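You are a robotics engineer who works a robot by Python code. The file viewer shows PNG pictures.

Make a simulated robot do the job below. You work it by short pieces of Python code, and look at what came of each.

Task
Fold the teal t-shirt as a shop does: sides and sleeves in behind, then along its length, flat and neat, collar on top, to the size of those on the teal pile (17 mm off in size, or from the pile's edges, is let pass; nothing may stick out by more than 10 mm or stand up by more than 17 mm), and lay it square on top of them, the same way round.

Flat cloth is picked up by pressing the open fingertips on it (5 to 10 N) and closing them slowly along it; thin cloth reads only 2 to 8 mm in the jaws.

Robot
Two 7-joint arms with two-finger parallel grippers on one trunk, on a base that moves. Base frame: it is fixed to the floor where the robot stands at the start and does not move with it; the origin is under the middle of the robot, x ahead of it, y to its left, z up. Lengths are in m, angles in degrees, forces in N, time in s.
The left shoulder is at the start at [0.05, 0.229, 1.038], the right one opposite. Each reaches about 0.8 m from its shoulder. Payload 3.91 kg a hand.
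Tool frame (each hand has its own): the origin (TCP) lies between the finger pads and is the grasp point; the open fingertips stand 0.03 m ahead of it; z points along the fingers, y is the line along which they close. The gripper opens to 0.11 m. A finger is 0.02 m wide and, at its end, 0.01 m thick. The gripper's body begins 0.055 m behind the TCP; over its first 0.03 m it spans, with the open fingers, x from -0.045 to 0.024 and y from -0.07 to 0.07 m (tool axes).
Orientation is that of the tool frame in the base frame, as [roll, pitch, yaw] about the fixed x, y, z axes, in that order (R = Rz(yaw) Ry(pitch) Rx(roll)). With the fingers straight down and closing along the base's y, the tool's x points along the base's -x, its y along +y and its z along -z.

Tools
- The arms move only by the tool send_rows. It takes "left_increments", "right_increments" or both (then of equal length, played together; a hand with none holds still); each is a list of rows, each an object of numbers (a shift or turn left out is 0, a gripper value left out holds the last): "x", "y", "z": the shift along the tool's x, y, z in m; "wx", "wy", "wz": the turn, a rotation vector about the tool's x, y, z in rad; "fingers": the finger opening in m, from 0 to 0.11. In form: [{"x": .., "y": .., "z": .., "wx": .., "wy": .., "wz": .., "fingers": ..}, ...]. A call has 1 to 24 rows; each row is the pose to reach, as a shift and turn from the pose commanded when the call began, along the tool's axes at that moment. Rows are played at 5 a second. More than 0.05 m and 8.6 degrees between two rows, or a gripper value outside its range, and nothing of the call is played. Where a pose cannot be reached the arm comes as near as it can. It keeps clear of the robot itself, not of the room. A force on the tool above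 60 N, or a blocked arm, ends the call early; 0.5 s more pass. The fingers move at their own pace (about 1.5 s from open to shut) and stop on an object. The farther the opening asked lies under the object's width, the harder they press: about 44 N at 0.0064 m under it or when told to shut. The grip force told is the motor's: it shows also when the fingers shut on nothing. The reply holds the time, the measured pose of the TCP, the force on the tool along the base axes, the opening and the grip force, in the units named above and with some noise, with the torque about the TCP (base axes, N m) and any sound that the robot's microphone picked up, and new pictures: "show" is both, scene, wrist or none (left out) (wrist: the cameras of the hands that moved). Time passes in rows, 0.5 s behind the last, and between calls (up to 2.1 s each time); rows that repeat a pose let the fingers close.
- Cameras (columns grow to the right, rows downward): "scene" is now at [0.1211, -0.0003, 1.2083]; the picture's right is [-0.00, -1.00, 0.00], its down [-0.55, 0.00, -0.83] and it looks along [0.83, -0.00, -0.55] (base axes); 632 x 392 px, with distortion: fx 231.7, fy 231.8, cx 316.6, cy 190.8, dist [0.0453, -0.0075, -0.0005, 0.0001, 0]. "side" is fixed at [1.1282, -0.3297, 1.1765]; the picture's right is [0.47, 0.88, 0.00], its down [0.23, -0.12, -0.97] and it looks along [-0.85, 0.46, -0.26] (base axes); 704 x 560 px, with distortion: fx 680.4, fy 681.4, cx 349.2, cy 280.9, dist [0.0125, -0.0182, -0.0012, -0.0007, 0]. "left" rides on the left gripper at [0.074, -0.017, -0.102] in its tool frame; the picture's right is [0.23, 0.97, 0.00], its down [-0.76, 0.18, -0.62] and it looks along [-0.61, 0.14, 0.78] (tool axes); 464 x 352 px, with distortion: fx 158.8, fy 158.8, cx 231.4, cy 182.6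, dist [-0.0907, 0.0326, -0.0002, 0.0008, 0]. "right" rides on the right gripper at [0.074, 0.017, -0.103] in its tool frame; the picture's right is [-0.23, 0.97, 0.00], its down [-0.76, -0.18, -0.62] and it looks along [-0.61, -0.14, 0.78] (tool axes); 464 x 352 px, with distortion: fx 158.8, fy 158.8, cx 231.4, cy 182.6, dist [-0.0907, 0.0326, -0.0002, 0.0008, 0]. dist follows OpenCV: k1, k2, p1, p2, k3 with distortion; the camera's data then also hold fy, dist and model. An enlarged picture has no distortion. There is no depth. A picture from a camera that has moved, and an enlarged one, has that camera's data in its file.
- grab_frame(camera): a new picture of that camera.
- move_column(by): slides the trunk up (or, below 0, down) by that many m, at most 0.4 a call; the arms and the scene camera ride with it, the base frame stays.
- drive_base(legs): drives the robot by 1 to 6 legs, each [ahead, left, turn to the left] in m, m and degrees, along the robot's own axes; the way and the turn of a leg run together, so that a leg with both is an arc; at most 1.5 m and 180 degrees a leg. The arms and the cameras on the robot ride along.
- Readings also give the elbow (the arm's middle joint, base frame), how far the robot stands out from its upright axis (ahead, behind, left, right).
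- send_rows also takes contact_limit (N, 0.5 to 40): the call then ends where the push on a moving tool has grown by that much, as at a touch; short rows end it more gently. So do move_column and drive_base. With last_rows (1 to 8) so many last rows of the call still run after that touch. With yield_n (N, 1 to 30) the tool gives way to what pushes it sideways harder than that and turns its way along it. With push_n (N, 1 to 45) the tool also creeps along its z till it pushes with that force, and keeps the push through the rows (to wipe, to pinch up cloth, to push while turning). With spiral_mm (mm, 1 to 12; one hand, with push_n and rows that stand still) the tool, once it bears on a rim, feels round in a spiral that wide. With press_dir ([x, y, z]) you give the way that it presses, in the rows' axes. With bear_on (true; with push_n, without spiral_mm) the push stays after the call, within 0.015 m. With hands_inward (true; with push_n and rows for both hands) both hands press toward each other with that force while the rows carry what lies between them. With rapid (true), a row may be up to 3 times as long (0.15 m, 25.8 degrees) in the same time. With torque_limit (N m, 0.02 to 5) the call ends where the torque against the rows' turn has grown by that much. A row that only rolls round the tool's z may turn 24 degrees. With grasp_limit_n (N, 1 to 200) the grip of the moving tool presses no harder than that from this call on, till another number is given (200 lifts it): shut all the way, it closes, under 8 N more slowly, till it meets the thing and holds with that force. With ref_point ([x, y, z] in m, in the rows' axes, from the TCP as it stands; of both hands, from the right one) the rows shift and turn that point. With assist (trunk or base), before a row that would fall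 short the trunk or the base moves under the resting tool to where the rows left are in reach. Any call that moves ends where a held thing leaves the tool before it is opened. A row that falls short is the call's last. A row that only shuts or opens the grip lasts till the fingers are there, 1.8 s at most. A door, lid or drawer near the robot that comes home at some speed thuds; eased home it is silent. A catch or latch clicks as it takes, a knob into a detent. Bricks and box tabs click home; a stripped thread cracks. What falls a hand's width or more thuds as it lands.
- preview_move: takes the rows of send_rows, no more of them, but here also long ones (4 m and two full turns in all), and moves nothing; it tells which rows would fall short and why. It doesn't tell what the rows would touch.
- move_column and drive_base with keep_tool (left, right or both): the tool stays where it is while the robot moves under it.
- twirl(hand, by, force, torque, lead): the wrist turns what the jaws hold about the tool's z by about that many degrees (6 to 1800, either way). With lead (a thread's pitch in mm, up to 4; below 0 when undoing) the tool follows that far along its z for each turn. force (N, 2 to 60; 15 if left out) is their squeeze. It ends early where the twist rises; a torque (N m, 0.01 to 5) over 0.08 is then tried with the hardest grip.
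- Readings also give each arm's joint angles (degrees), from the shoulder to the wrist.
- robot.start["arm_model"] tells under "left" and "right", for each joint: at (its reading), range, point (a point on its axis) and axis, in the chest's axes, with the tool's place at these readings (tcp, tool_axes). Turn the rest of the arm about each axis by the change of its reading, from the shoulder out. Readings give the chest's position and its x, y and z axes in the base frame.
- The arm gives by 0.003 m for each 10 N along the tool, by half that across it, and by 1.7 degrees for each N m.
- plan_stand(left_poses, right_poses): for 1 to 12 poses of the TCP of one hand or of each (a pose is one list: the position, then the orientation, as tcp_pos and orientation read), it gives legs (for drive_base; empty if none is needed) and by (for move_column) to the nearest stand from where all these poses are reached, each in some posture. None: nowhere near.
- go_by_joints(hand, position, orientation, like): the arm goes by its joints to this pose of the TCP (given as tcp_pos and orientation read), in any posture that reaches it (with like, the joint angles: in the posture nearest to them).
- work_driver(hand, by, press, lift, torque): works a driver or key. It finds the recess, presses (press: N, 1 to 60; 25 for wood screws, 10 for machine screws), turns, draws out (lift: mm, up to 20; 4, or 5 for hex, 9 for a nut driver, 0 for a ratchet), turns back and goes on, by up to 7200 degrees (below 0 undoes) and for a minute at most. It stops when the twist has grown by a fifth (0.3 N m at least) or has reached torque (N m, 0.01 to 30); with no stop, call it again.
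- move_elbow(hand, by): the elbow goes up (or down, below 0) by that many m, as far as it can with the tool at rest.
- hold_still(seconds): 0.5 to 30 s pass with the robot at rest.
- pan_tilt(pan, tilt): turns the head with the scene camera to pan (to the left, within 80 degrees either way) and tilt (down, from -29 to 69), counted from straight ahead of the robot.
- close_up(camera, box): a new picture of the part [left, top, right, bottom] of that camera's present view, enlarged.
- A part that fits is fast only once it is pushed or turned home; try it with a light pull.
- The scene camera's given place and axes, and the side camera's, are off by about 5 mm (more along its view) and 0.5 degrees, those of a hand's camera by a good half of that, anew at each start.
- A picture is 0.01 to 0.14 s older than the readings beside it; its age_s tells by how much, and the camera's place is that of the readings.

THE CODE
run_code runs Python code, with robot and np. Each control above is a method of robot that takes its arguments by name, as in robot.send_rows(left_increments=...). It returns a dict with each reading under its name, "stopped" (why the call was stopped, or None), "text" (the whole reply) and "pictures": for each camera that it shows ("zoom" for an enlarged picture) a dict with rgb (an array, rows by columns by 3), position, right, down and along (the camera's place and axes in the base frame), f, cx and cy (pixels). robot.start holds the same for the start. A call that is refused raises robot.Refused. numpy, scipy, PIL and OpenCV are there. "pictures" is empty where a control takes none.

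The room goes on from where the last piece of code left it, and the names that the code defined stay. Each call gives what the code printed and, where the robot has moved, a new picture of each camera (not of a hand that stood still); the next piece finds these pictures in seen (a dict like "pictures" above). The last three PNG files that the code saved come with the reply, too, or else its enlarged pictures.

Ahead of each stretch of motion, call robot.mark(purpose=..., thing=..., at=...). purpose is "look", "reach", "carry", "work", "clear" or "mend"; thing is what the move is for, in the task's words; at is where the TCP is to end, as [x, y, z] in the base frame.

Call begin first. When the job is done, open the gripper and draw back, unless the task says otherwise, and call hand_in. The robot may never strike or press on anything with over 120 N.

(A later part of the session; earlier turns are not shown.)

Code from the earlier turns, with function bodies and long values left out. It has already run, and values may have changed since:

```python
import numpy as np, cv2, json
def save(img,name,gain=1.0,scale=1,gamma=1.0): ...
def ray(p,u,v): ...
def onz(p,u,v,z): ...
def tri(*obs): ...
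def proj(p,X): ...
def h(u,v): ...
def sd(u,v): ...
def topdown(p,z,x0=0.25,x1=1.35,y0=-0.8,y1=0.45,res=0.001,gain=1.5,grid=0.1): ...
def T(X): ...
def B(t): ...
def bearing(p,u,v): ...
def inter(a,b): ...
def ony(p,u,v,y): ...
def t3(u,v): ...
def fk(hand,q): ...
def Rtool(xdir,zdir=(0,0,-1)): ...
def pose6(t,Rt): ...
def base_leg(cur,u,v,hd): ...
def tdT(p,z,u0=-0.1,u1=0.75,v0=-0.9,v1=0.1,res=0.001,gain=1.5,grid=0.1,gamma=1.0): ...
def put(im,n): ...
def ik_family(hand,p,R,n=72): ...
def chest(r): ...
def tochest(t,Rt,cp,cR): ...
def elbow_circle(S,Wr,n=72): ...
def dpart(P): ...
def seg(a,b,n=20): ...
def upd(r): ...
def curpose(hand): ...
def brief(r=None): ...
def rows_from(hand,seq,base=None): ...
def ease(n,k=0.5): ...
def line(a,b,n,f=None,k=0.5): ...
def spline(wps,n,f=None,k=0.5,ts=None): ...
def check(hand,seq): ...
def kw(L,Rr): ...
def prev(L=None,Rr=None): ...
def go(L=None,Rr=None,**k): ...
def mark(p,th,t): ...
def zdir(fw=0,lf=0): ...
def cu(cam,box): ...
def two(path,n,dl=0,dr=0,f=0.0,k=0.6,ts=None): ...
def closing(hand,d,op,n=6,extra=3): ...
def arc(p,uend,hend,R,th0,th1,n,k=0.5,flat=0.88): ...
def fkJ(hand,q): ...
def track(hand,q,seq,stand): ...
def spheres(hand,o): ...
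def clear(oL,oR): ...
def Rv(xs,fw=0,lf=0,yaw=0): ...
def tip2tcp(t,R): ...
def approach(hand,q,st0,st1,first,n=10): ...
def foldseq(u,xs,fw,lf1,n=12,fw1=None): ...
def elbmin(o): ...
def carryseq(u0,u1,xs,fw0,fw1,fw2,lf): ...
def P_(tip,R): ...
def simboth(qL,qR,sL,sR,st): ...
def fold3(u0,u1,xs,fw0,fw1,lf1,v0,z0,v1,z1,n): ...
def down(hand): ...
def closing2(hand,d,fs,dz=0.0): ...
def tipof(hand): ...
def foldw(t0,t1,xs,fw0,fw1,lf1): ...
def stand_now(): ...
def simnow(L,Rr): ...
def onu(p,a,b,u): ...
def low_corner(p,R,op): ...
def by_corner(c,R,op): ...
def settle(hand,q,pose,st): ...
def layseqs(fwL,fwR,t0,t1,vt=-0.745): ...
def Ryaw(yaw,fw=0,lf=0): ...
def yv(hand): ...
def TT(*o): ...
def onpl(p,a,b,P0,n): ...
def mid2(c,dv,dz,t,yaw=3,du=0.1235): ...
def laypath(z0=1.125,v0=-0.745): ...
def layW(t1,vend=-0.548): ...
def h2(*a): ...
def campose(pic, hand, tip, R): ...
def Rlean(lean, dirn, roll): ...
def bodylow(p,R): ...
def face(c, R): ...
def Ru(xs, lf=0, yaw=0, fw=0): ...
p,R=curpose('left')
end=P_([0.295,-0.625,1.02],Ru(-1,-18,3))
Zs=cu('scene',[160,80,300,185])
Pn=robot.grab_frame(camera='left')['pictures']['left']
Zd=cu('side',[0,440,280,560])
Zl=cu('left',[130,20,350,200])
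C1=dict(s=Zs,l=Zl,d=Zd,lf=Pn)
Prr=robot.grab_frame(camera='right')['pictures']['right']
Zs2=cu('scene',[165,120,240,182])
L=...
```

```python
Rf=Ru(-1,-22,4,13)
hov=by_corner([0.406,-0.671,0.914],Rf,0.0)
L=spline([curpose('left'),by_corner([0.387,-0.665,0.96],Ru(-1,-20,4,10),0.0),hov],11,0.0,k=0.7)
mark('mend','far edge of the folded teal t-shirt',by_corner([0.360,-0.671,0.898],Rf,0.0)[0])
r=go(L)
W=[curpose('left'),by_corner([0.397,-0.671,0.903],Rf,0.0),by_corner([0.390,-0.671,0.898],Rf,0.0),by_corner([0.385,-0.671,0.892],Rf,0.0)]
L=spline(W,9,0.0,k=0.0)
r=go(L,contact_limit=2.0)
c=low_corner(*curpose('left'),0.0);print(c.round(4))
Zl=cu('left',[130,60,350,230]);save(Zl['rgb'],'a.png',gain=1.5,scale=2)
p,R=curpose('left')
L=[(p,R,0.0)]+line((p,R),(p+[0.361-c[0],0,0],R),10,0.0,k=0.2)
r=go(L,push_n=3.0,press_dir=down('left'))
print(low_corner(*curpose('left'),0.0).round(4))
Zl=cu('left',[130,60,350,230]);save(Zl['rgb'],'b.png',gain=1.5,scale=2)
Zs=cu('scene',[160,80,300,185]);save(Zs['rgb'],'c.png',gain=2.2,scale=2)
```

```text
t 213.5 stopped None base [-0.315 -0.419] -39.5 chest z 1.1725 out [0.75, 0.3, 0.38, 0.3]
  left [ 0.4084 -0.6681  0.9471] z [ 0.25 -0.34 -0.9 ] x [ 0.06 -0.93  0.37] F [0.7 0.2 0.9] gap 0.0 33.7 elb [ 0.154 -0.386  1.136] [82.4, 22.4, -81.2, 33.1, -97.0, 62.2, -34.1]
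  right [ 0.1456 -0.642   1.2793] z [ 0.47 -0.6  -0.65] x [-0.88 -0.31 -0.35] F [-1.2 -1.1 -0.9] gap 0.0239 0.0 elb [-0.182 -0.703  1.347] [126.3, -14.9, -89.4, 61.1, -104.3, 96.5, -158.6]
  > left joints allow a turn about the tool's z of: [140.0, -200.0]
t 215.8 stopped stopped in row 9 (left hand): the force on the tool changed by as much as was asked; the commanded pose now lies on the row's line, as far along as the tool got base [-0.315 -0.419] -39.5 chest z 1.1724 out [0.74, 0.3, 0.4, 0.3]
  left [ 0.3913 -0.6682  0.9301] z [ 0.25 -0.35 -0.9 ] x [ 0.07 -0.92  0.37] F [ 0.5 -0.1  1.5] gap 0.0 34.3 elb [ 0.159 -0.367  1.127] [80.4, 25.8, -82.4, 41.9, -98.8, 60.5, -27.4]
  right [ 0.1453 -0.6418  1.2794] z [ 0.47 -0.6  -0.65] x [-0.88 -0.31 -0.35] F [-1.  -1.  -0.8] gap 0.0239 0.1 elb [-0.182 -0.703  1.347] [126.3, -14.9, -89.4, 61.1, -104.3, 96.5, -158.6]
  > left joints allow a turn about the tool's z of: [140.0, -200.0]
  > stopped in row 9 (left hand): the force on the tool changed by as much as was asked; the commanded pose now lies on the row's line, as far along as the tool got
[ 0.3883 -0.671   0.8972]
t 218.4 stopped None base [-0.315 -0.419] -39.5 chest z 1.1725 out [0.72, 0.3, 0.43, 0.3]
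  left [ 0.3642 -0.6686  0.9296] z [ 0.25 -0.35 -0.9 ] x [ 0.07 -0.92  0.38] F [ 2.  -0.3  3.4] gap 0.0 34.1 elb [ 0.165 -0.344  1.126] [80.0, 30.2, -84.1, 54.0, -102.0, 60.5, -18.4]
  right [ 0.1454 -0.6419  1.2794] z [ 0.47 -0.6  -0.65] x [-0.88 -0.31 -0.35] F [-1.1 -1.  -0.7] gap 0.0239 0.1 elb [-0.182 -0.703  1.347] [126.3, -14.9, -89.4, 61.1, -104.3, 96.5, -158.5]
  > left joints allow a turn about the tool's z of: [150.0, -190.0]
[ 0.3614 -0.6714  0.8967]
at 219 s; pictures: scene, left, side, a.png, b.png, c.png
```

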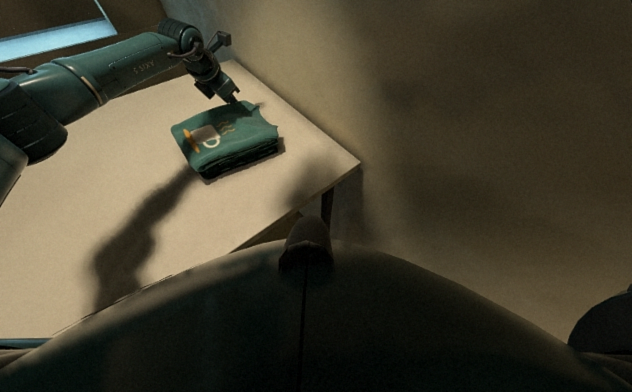

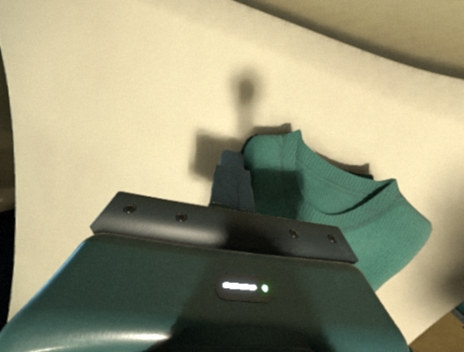

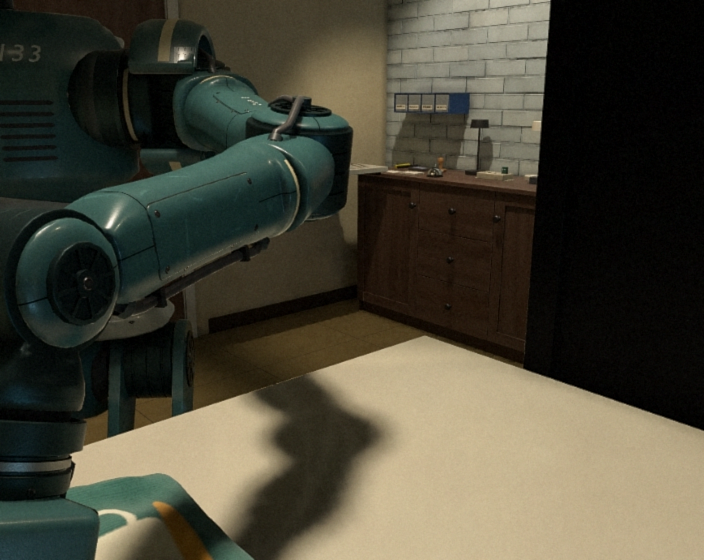

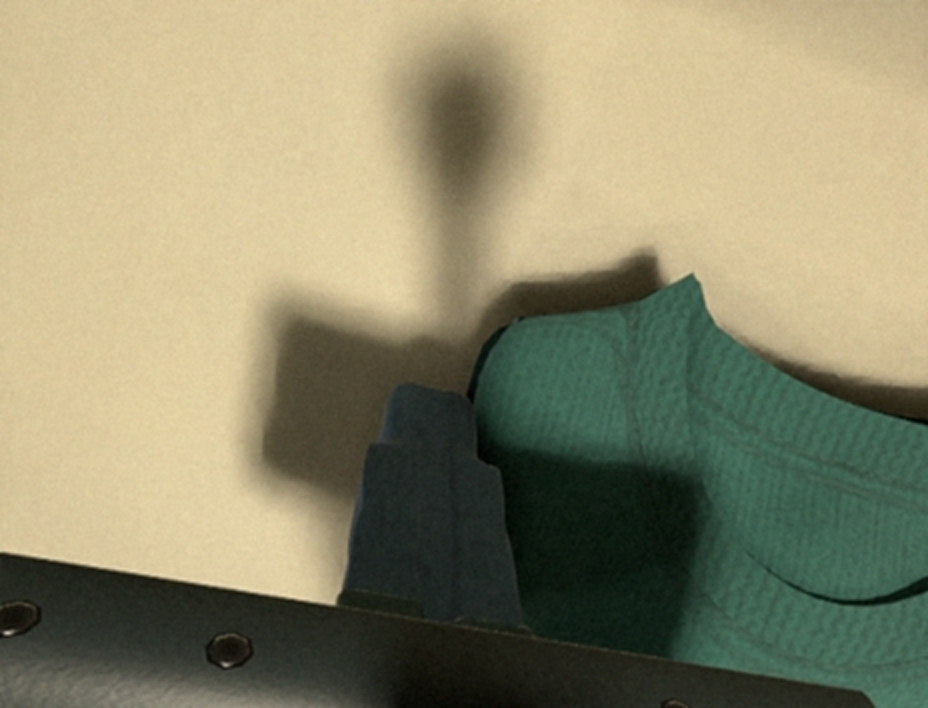

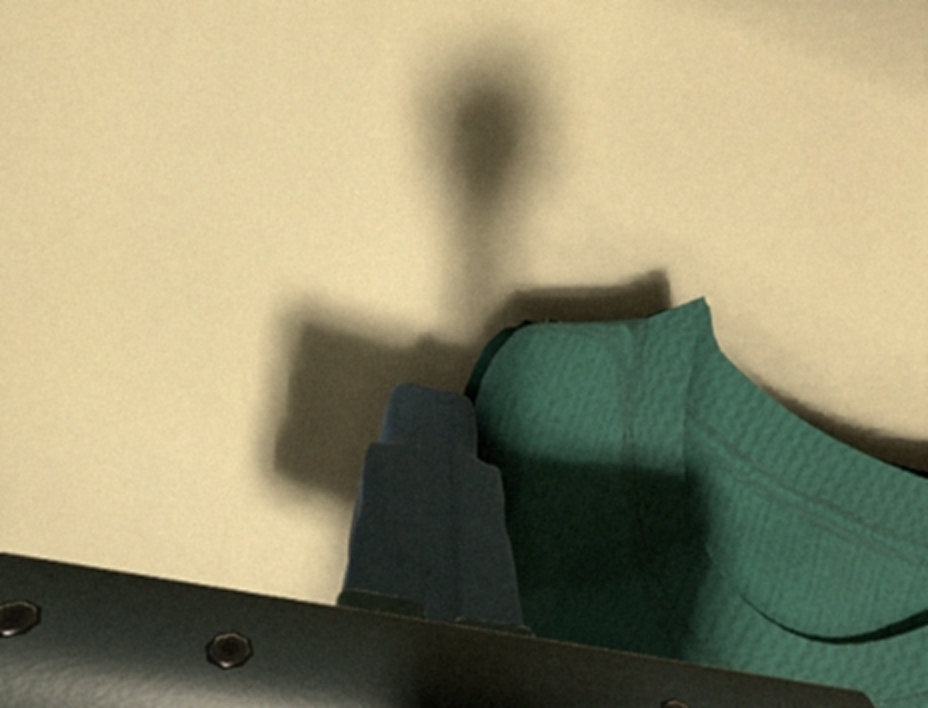

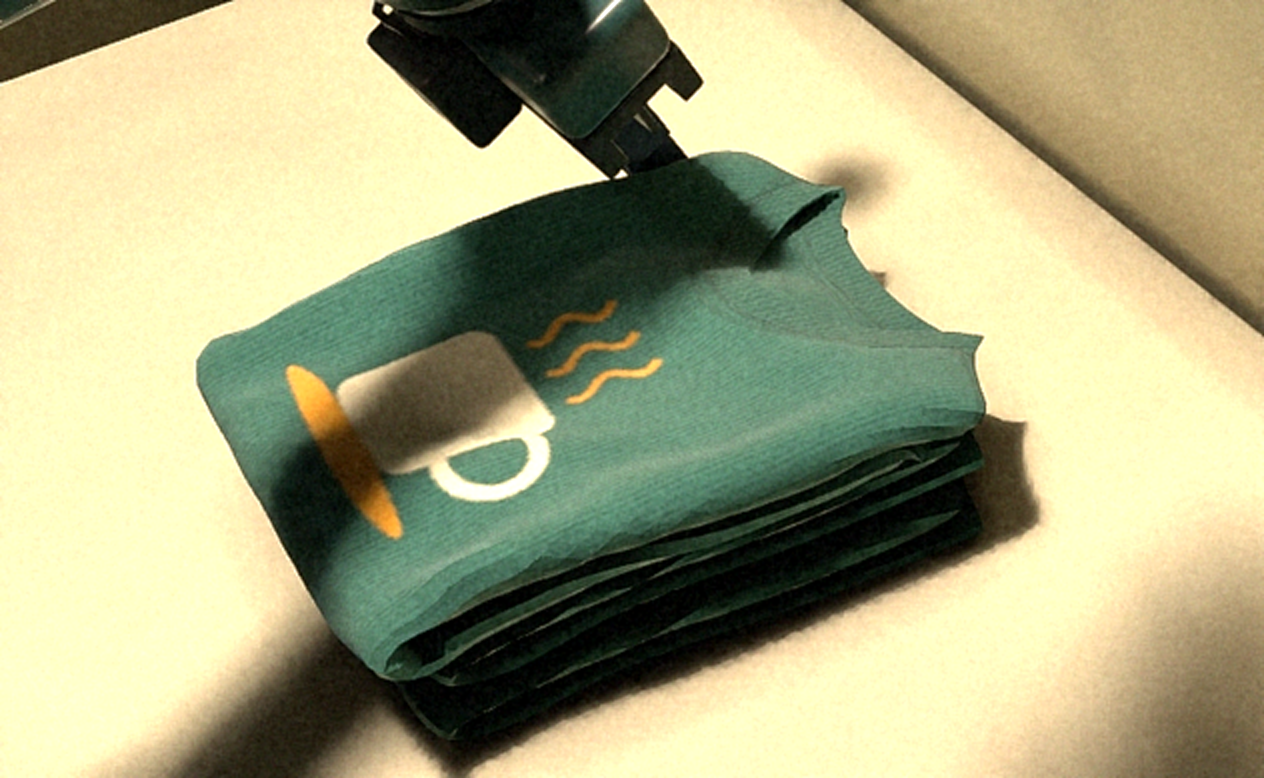

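```python
def pilecorners(Z,pts,z=0.856): return [T(onz(Z,a/2,b/2,z))[:2].round(4) for a,b in pts]
print('before',pilecorners(C1['s'],[(505,700),(986,465)]),'now',pilecorners(Zs,[(455,742),(980,535)]))
D1=Zs
p,R=curpose('left')
L=[(p,R,0.0)]*4+line((p,R),(p+[-0.010,0,0],R),6,0.0,k=0.0)
r=go(L,push_n=1.9,press_dir=down('left'))
print(low_corner(*curpose('left'),0.0).round(4))
Zl=cu('left',[130,60,350,230]);save(Zl['rgb'],'b.png',gain=1.5,scale=2)
Zs=cu('scene',[160,80,300,185]);save(Zs['rgb'],'c.png',gain=2.2,scale=2)
```

```text
before [array([ 0.2069, -0.5236]), array([ 0.1965, -0.7118])] now [array([ 0.201, -0.503]), array([ 0.168 , -0.6898])]
t 221.0 stopped None base [-0.315 -0.419] -39.5 chest z 1.1724 out [0.71, 0.3, 0.44, 0.3]
  left [ 0.3548 -0.6682  0.9303] z [ 0.25 -0.35 -0.9 ] x [ 0.07 -0.92  0.38] F [1.2 0.2 1.7] gap 0.0 34.2 elb [ 0.167 -0.337  1.127] [80.1, 31.4, -84.5, 57.6, -102.9, 60.9, -15.7]
  right [ 0.1455 -0.6419  1.2793] z [ 0.47 -0.6  -0.65] x [-0.88 -0.31 -0.35] F [-1.1 -1.1 -0.7] gap 0.0239 0.0 elb [-0.182 -0.703  1.347] [126.3, -14.9, -89.4, 61.1, -104.3, 96.5, -158.6]
  > left joints allow a turn about the tool's z of: [150.0, -190.0]
[ 0.3519 -0.671   0.8974]
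at 221 s; pictures: scene, left, side, b.png, c.png
```

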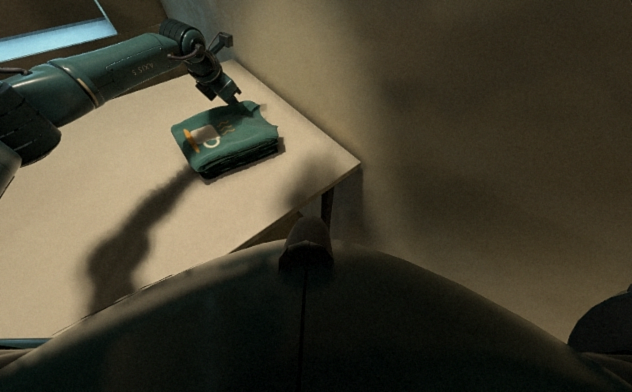

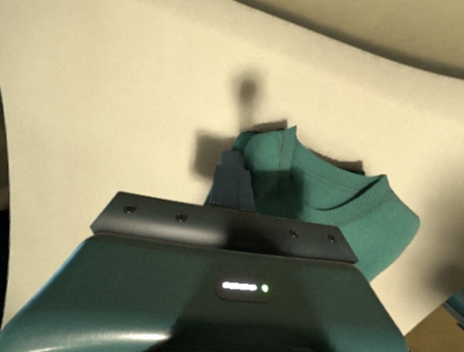

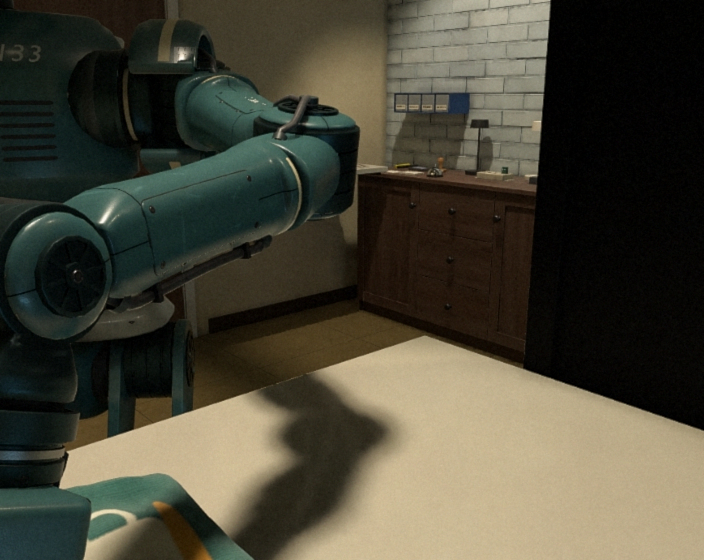

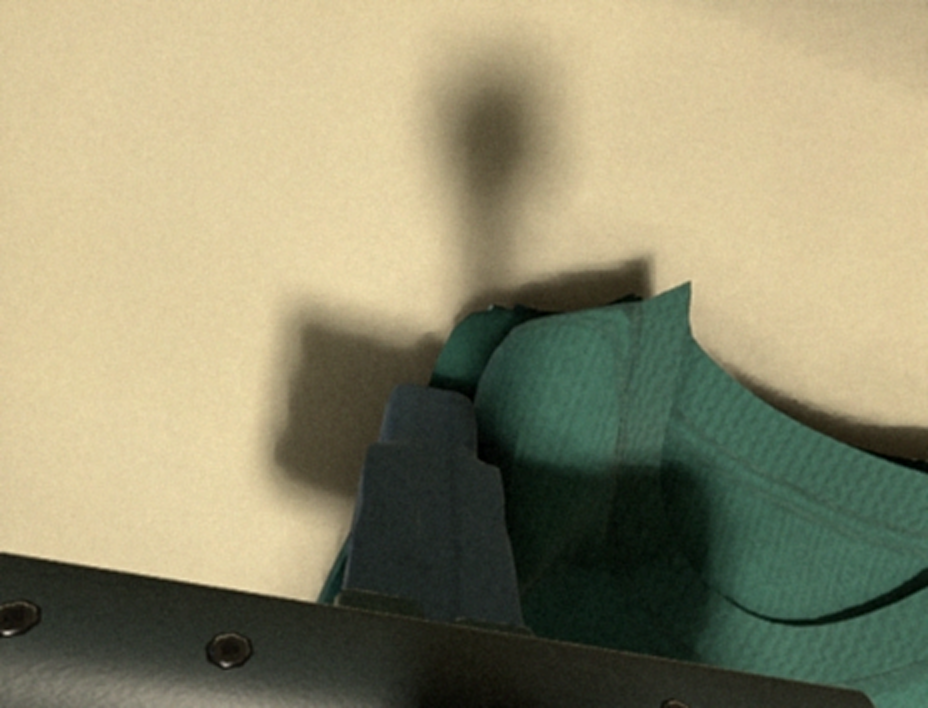

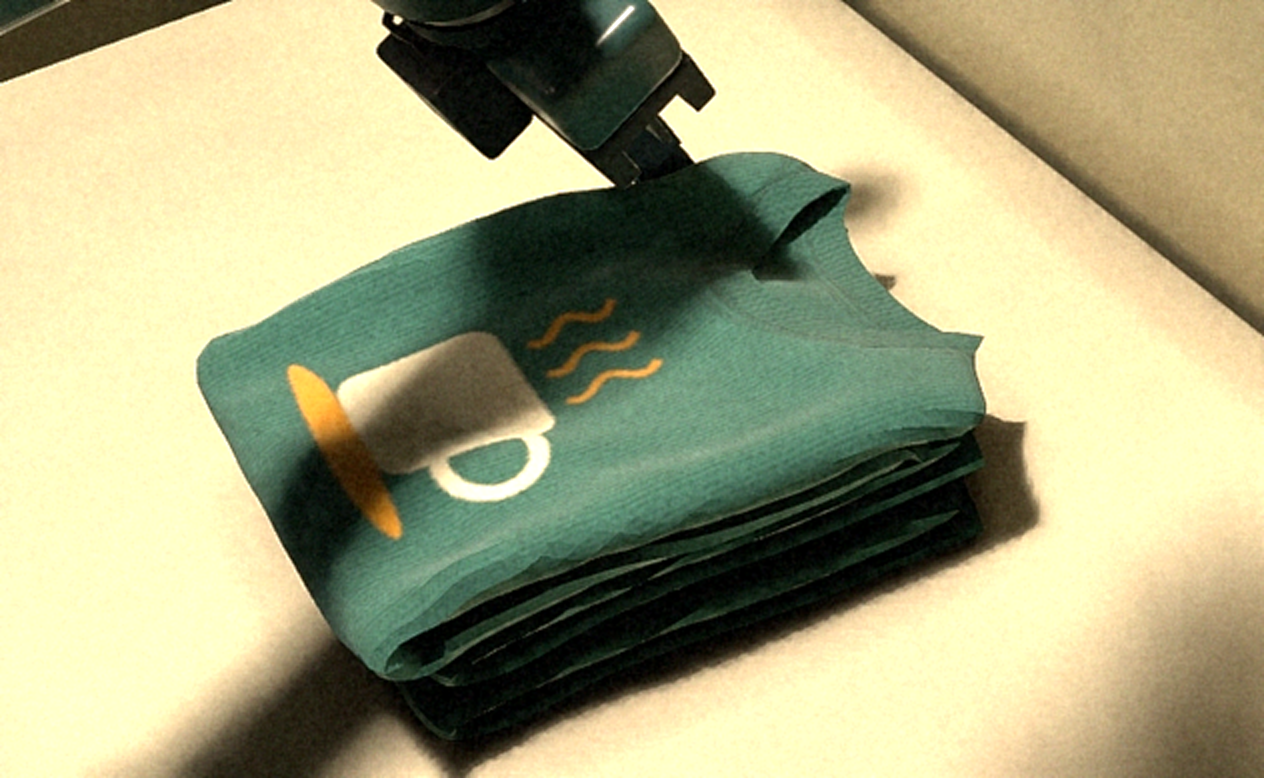

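```python
p,R=curpose('left')
L=line((p,R),(p+[-0.018,0,0],R),9,0.0,k=0.2)
r=go(L,push_n=1.9,press_dir=down('left'))
print(low_corner(*curpose('left'),0.0).round(4))
Zl=cu('left',[130,60,350,230]);save(Zl['rgb'],'b.png',gain=1.5,scale=2)
Zs=cu('scene',[160,80,300,185]);save(Zs['rgb'],'c.png',gain=2.2,scale=2)
```

```text
t 223.1 stopped None base [-0.315 -0.419] -39.5 chest z 1.1724 out [0.7, 0.3, 0.44, 0.3]
  left [ 0.3363 -0.6679  0.9302] z [ 0.25 -0.35 -0.9 ] x [ 0.07 -0.92  0.38] F [ 1.4 -0.   1.5] gap 0.0 34.3 elb [ 0.168 -0.327  1.127] [80.0, 33.3, -85.2, 63.8, -104.8, 61.3, -10.8]
  right [ 0.1455 -0.6419  1.2793] z [ 0.47 -0.6  -0.65] x [-0.88 -0.31 -0.35] F [-1.  -1.  -0.6] gap 0.0239 0.1 elb [-0.182 -0.703  1.347] [126.3, -14.9, -89.4, 61.1, -104.3, 96.5, -158.6]
  > left joints allow a turn about the tool's z of: [160.0, -190.0]
[ 0.3334 -0.6707  0.8973]
at 223 s; pictures: scene, left, side, b.png, c.png
```

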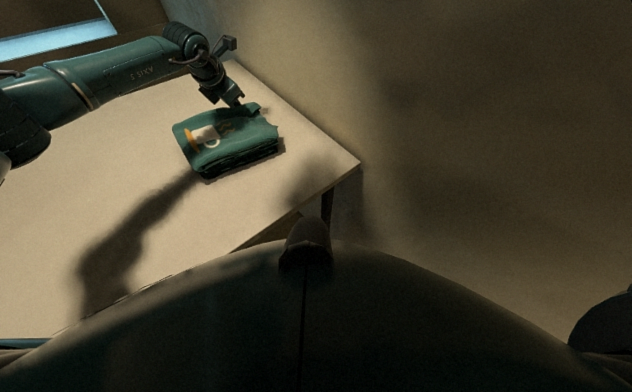

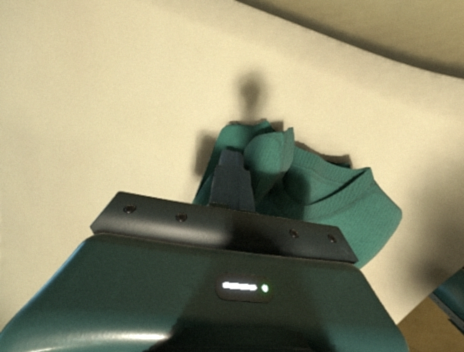

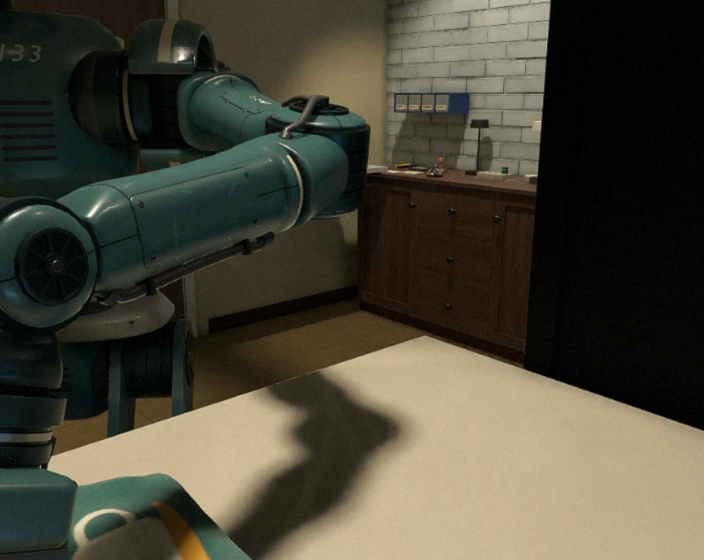

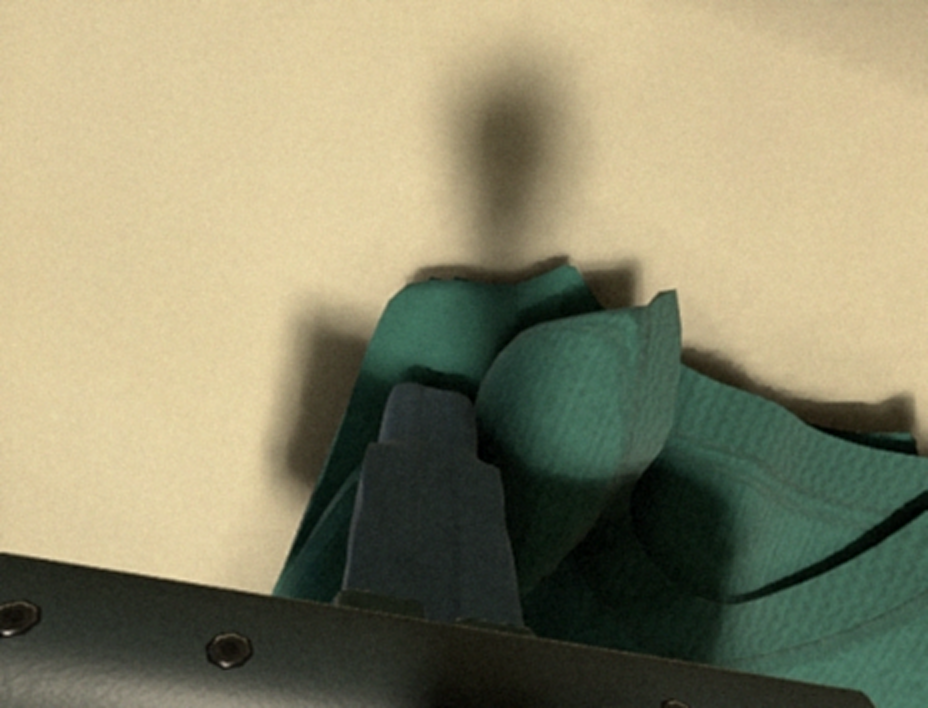

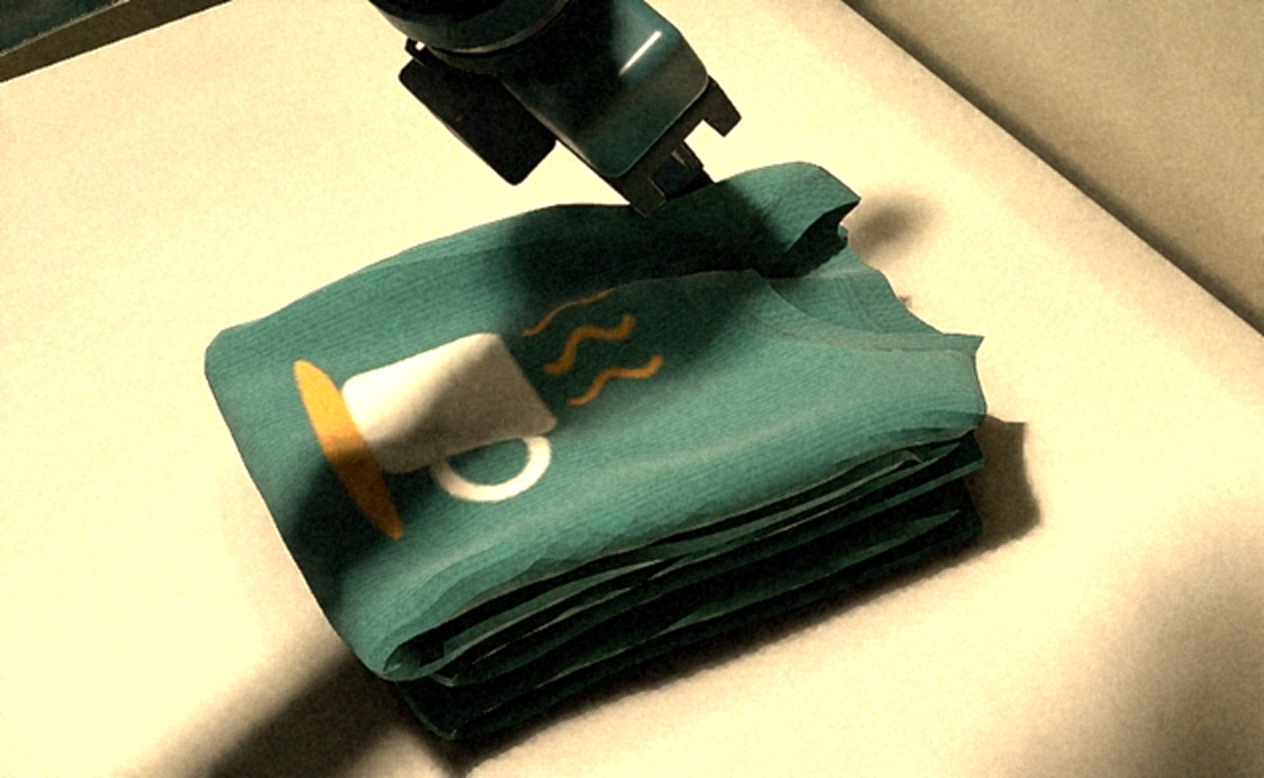

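```python
p,R=curpose('left')
mark('mend','teal pile',p+[0.027,-0.005,0])
L=[(p,R,0.0)]*4+line((p,R),(p+[0.027,-0.005,0],R),9,0.0,k=0.4)
r=go(L,push_n=8,press_dir=down('left'))
print(low_corner(*curpose('left'),0.0).round(4))
Zl=cu('left',[130,60,350,230]);save(Zl['rgb'],'b.png',gain=1.5,scale=2)
Zs=cu('scene',[160,80,300,185]);save(Zs['rgb'],'c.png',gain=2.2,scale=2)
```

```text
t 226.6 stopped None base [-0.315 -0.419] -39.5 chest z 1.1726 out [0.72, 0.3, 0.42, 0.3]
  left [ 0.3619 -0.6741  0.9285] z [ 0.25 -0.35 -0.9 ] x [ 0.07 -0.92  0.38] F [-1.2  0.2  6.3] gap 0.0 34.1 elb [ 0.163 -0.35   1.125] [79.8, 29.1, -83.8, 52.8, -101.9, 60.5, -18.8]
  right [ 0.1446 -0.6416  1.28  ] z [ 0.47 -0.59 -0.65] x [-0.88 -0.31 -0.35] F [-1.1 -1.  -0.8] gap 0.0239 0.1 elb [-0.182 -0.703  1.347] [126.3, -14.9, -89.4, 61.1, -104.3, 96.5, -158.6]
  > left joints allow a turn about the tool's z of: [150.0, -190.0]
[ 0.359  -0.6769  0.8956]
at 227 s; pictures: scene, left, side, b.png, c.png
```

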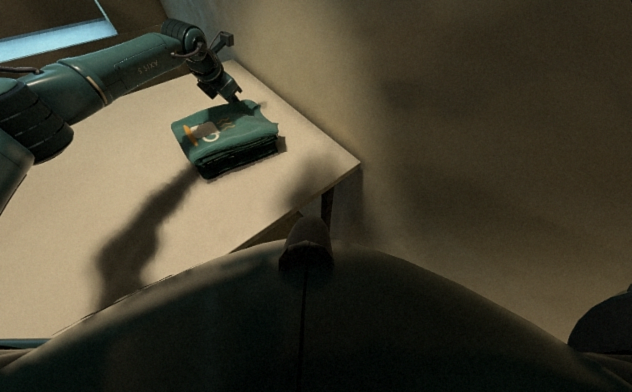

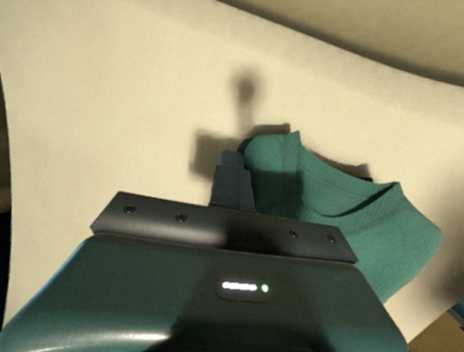

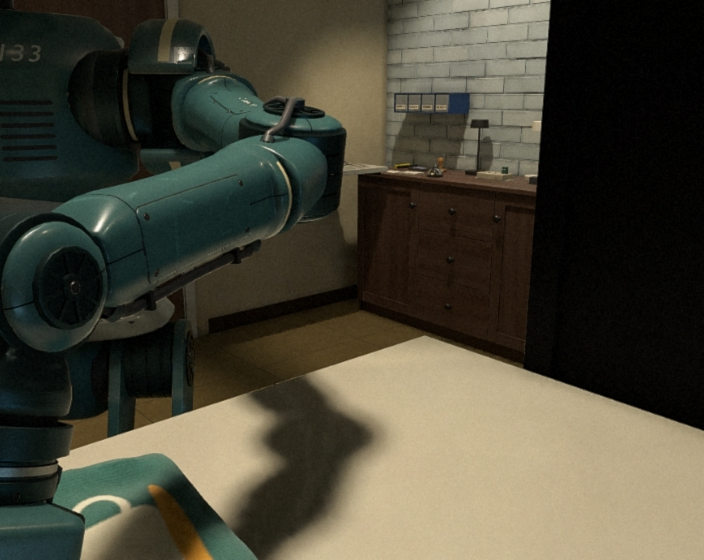

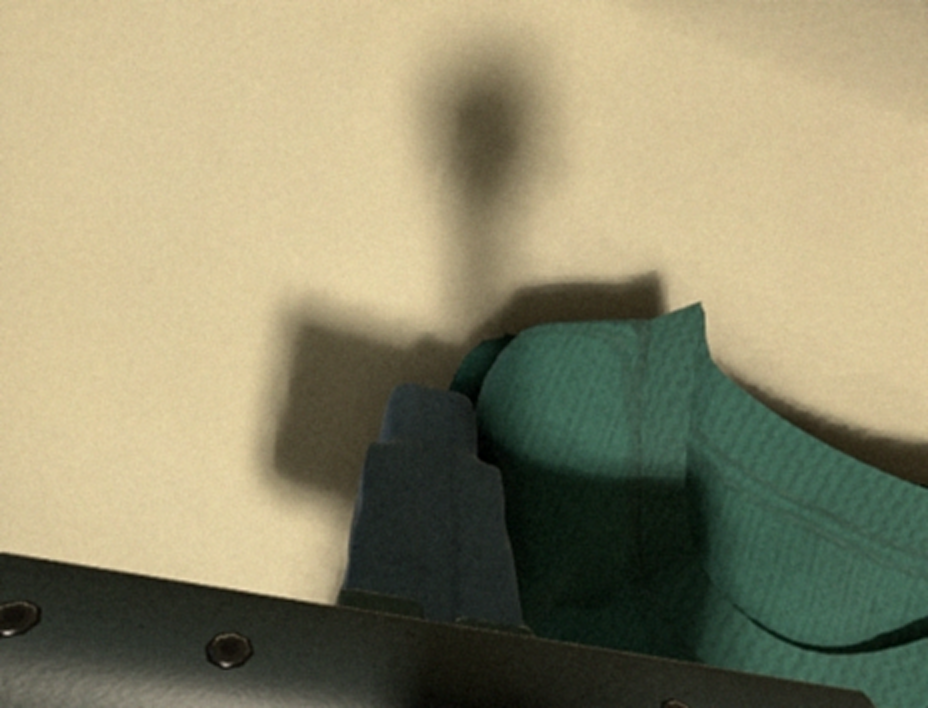

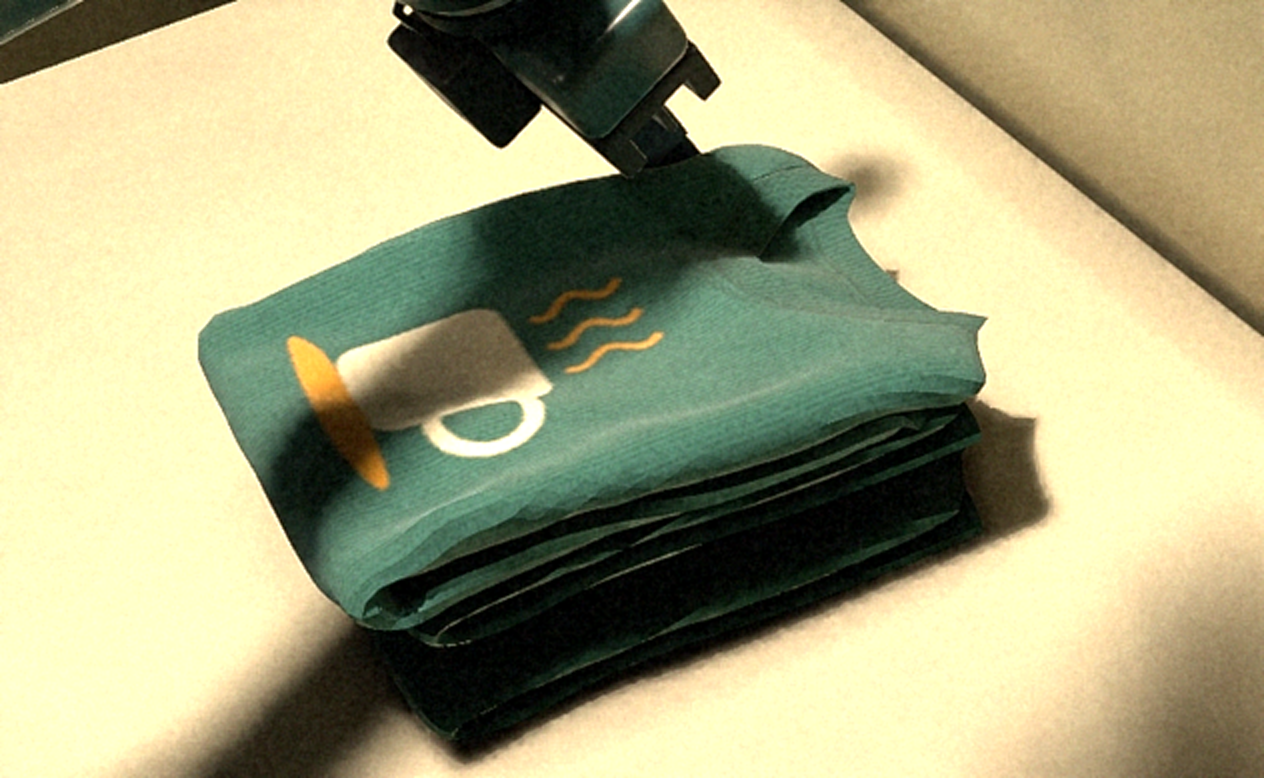

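```python
p,R=curpose('left')
mark('mend','far edge of the folded teal t-shirt',p+[-0.025,0.005,0.002])
L=line((p,R),(p+[0,0,0.0028],R),6,0.0,k=0.0)
r=go(L)
print(low_corner(*curpose('left'),0.0).round(4))
Zl=cu('left',[130,60,350,230]);save(Zl['rgb'],'b.png',gain=1.5,scale=2)
Zs=cu('scene',[160,80,300,185]);save(Zs['rgb'],'c.png',gain=2.2,scale=2)
```

```text
t 228.3 stopped None base [-0.315 -0.419] -39.5 chest z 1.1725 out [0.72, 0.3, 0.42, 0.3]
  left [ 0.3618 -0.6735  0.9297] z [ 0.25 -0.35 -0.9 ] x [ 0.07 -0.92  0.38] F [-1.2  0.4  4.4] gap 0.0 33.9 elb [ 0.163 -0.349  1.126] [80.0, 29.2, -83.8, 53.0, -102.0, 60.7, -18.6]
  right [ 0.145  -0.6417  1.2798] z [ 0.47 -0.59 -0.65] x [-0.88 -0.31 -0.35] F [-1.  -0.8 -0.7] gap 0.0239 0.0 elb [-0.182 -0.703  1.347] [126.3, -14.9, -89.4, 61.1, -104.3, 96.5, -158.6]
  > left joints allow a turn about the tool's z of: [150.0, -190.0]
[ 0.3589 -0.6763  0.8968]
at 229 s; pictures: scene, side, b.png, c.png
```

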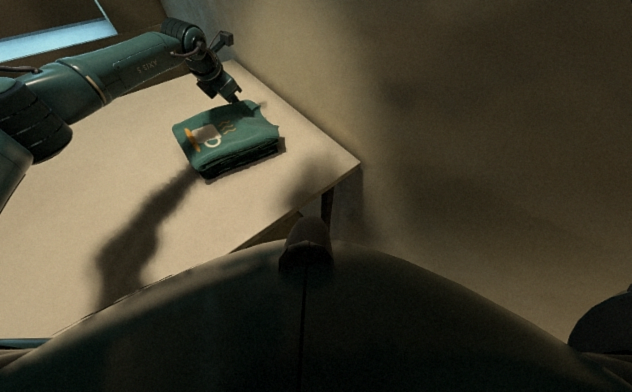

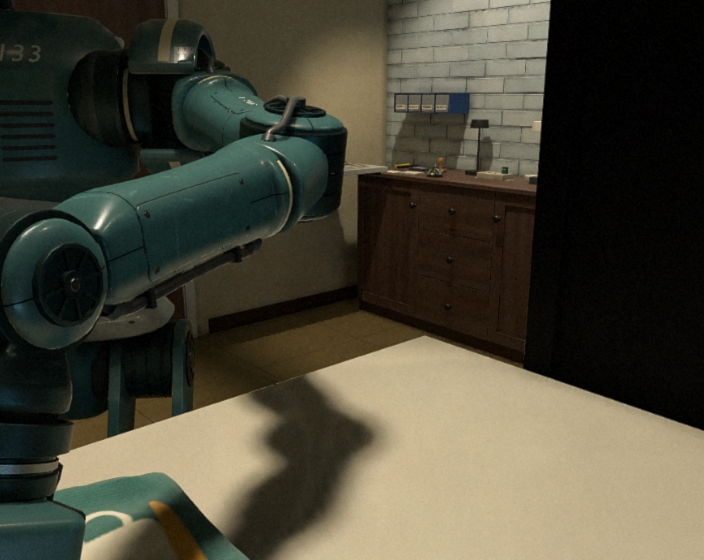

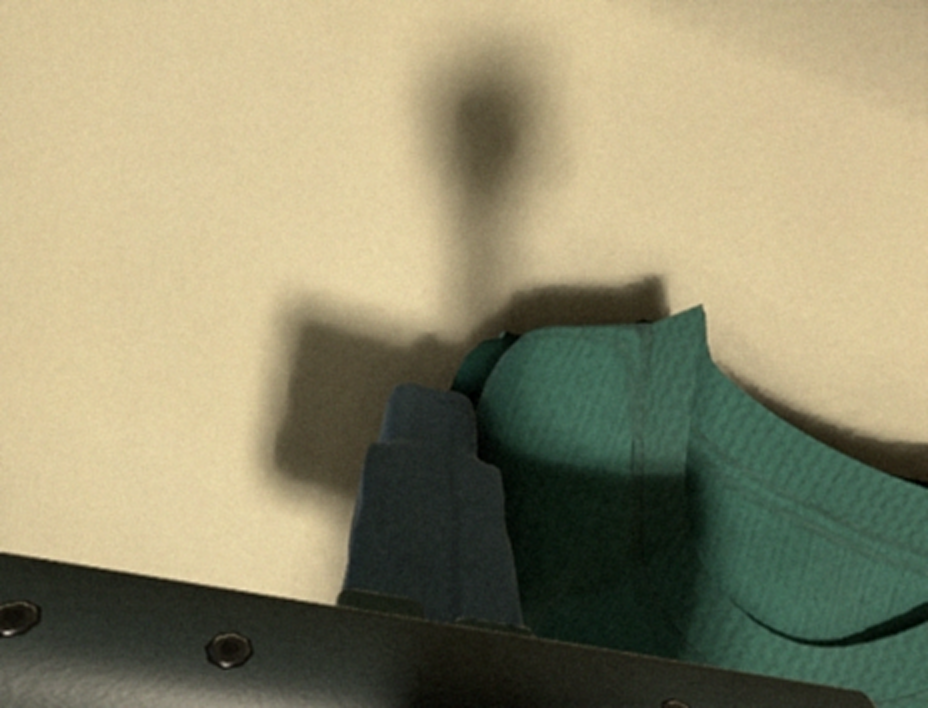

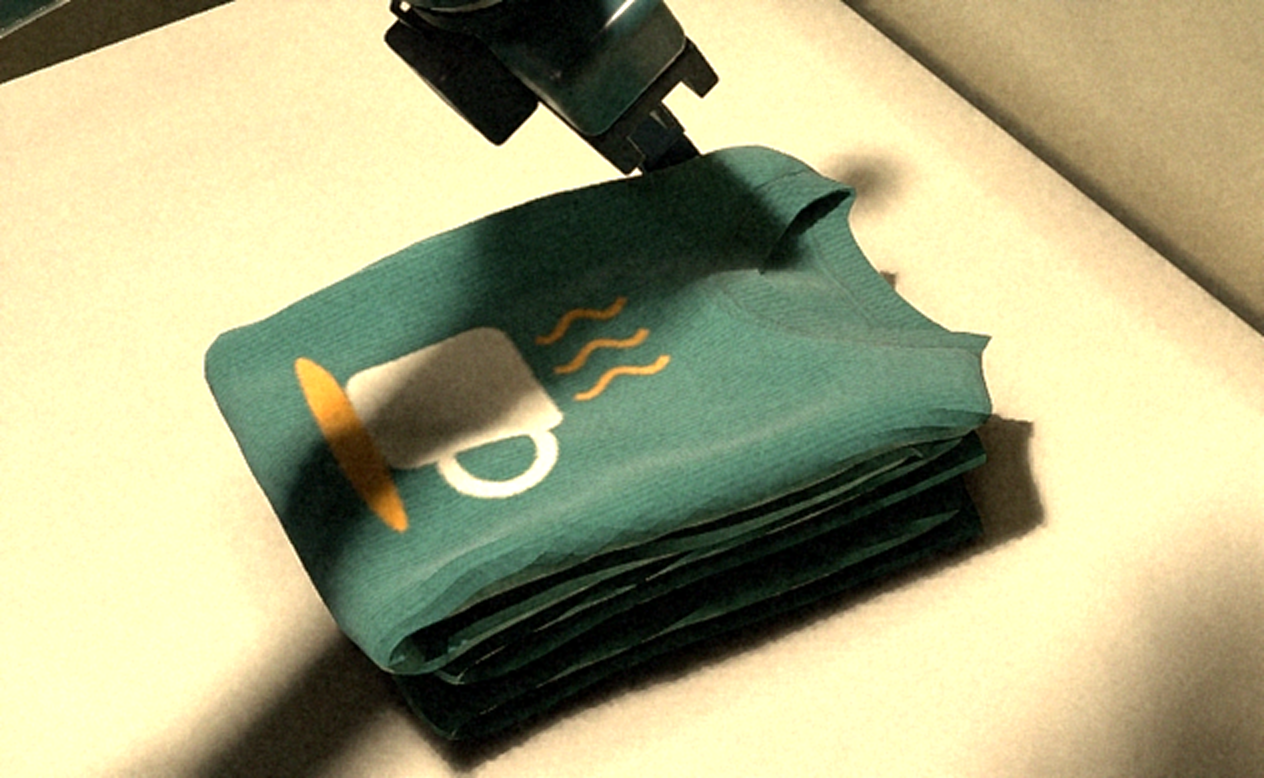

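```python
p,R=curpose('left')
L=[(p+[0,0,0.0012],R,0.0)]*2
r=go(L)
p,R=curpose('left')
L=[(p,R,0.0)]*2+line((p,R),(p+[-0.027,0.002,0],R),12,0.0,k=0.2)
r=go(L,push_n=1.9,press_dir=down('left'))
print(low_corner(*curpose('left'),0.0).round(4))
Zs=cu('scene',[160,80,300,185]);save(Zs['rgb'],'a.png',gain=2.2,scale=2)
p,R=curpose('left')
end=P_([0.315,-0.615,1.025],Ru(-1,-18,0,6))
L=spline([(p,R),(p+[0.001,0.002,0.012],R),(p+[0.002,0.008,0.04],R),end],14,0.0,k=0.4,ts=[0,0.3,0.55,1])
L=[(a,b,0.0 if i<8 else 0.11) for i,(a,b,f) in enumerate(L)]
qL,qR=simnow(L,[curpose('right')]*14)
r=go(L)
Zs=cu('scene',[160,80,300,185]);Zl=cu('left',[130,20,370,220])
save(Zs['rgb'],'b.png',gain=2.2,scale=2)
put(tdT(Zl,0.905,0.14,0.42,-0.78,-0.48,0.0003,1.3,0.02),'c.png');print(T(Zl['position']))
```

```text
t 229.0 stopped None base [-0.315 -0.419] -39.5 chest z 1.1722 out [0.72, 0.3, 0.42, 0.3]
  left [ 0.3627 -0.6731  0.9299] z [ 0.25 -0.35 -0.9 ] x [ 0.07 -0.92  0.38] F [-1.   0.3  3.2] gap 0.0 34.3 elb [ 0.164 -0.349  1.126] [80.0, 29.2, -83.8, 52.9, -101.9, 60.8, -18.7]
  right [ 0.1455 -0.6419  1.2797] z [ 0.47 -0.6  -0.65] x [-0.88 -0.31 -0.35] F [-1.  -1.  -0.8] gap 0.0239 0.1 elb [-0.182 -0.703  1.347] [126.4, -14.9, -89.4, 61.1, -104.3, 96.5, -158.6]
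  > left joints allow a turn about the tool's z of: [150.0, -190.0]
t 232.1 stopped None base [-0.315 -0.419] -39.5 chest z 1.1723 out [0.7, 0.3, 0.44, 0.3]
  left [ 0.3365 -0.6717  0.93  ] z [ 0.25 -0.35 -0.9 ] x [ 0.07 -0.92  0.38] F [ 2.  -0.   2.1] gap 0.0 34.2 elb [ 0.167 -0.331  1.126] [79.9, 32.5, -85.0, 62.8, -104.9, 61.3, -11.0]
  right [ 0.1458 -0.642   1.2795] z [ 0.47 -0.6  -0.65] x [-0.88 -0.31 -0.35] F [-0.8 -1.  -0.7] gap 0.0239 0.0 elb [-0.182 -0.703  1.347] [126.3, -14.9, -89.4, 61.1, -104.3, 96.5, -158.6]
  > left joints allow a turn about the tool's z of: [160.0, -190.0]
[ 0.3336 -0.6745  0.8971]
err 0.001 0.0 {'arms': 0.12, 'part': 0.214, 'wall': 0.074, 'table': 0.073, 'chest': 0.104}
  qL [ 91.  43. -80.  75. -92.  81. -18.] elb [ 0.18 -0.28  1.18]  qR [ 126.  -15.  -89.   61. -104.   96. -159.] elb [-0.18 -0.7   1.35]
t 235.7 stopped None base [-0.315 -0.419] -39.5 chest z 1.1722 out [0.67, 0.3, 0.49, 0.3]
  left [ 0.3118 -0.6054  1.053 ] z [ 0.1  -0.31 -0.94] x [-0.   -0.95  0.31] F [ 1.  -0.   0.7] gap 0.11 0.1 elb [ 0.176 -0.274  1.178] [90.4, 43.7, -79.3, 75.0, -92.3, 81.4, -18.4]
  right [ 0.1458 -0.6421  1.2794] z [ 0.47 -0.6  -0.65] x [-0.88 -0.31 -0.35] F [-0.8 -0.9 -1. ] gap 0.0239 0.1 elb [-0.182 -0.703  1.347] [126.3, -14.9, -89.4, 61.1, -104.3, 96.5, -158.6]
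  > left joints allow a turn about the tool's z of: [150.0, -190.0]
[ 0.31808961 -0.64256412  1.1753    ]
at 236 s; pictures: scene, left, side, a.png, b.png, c.png
```

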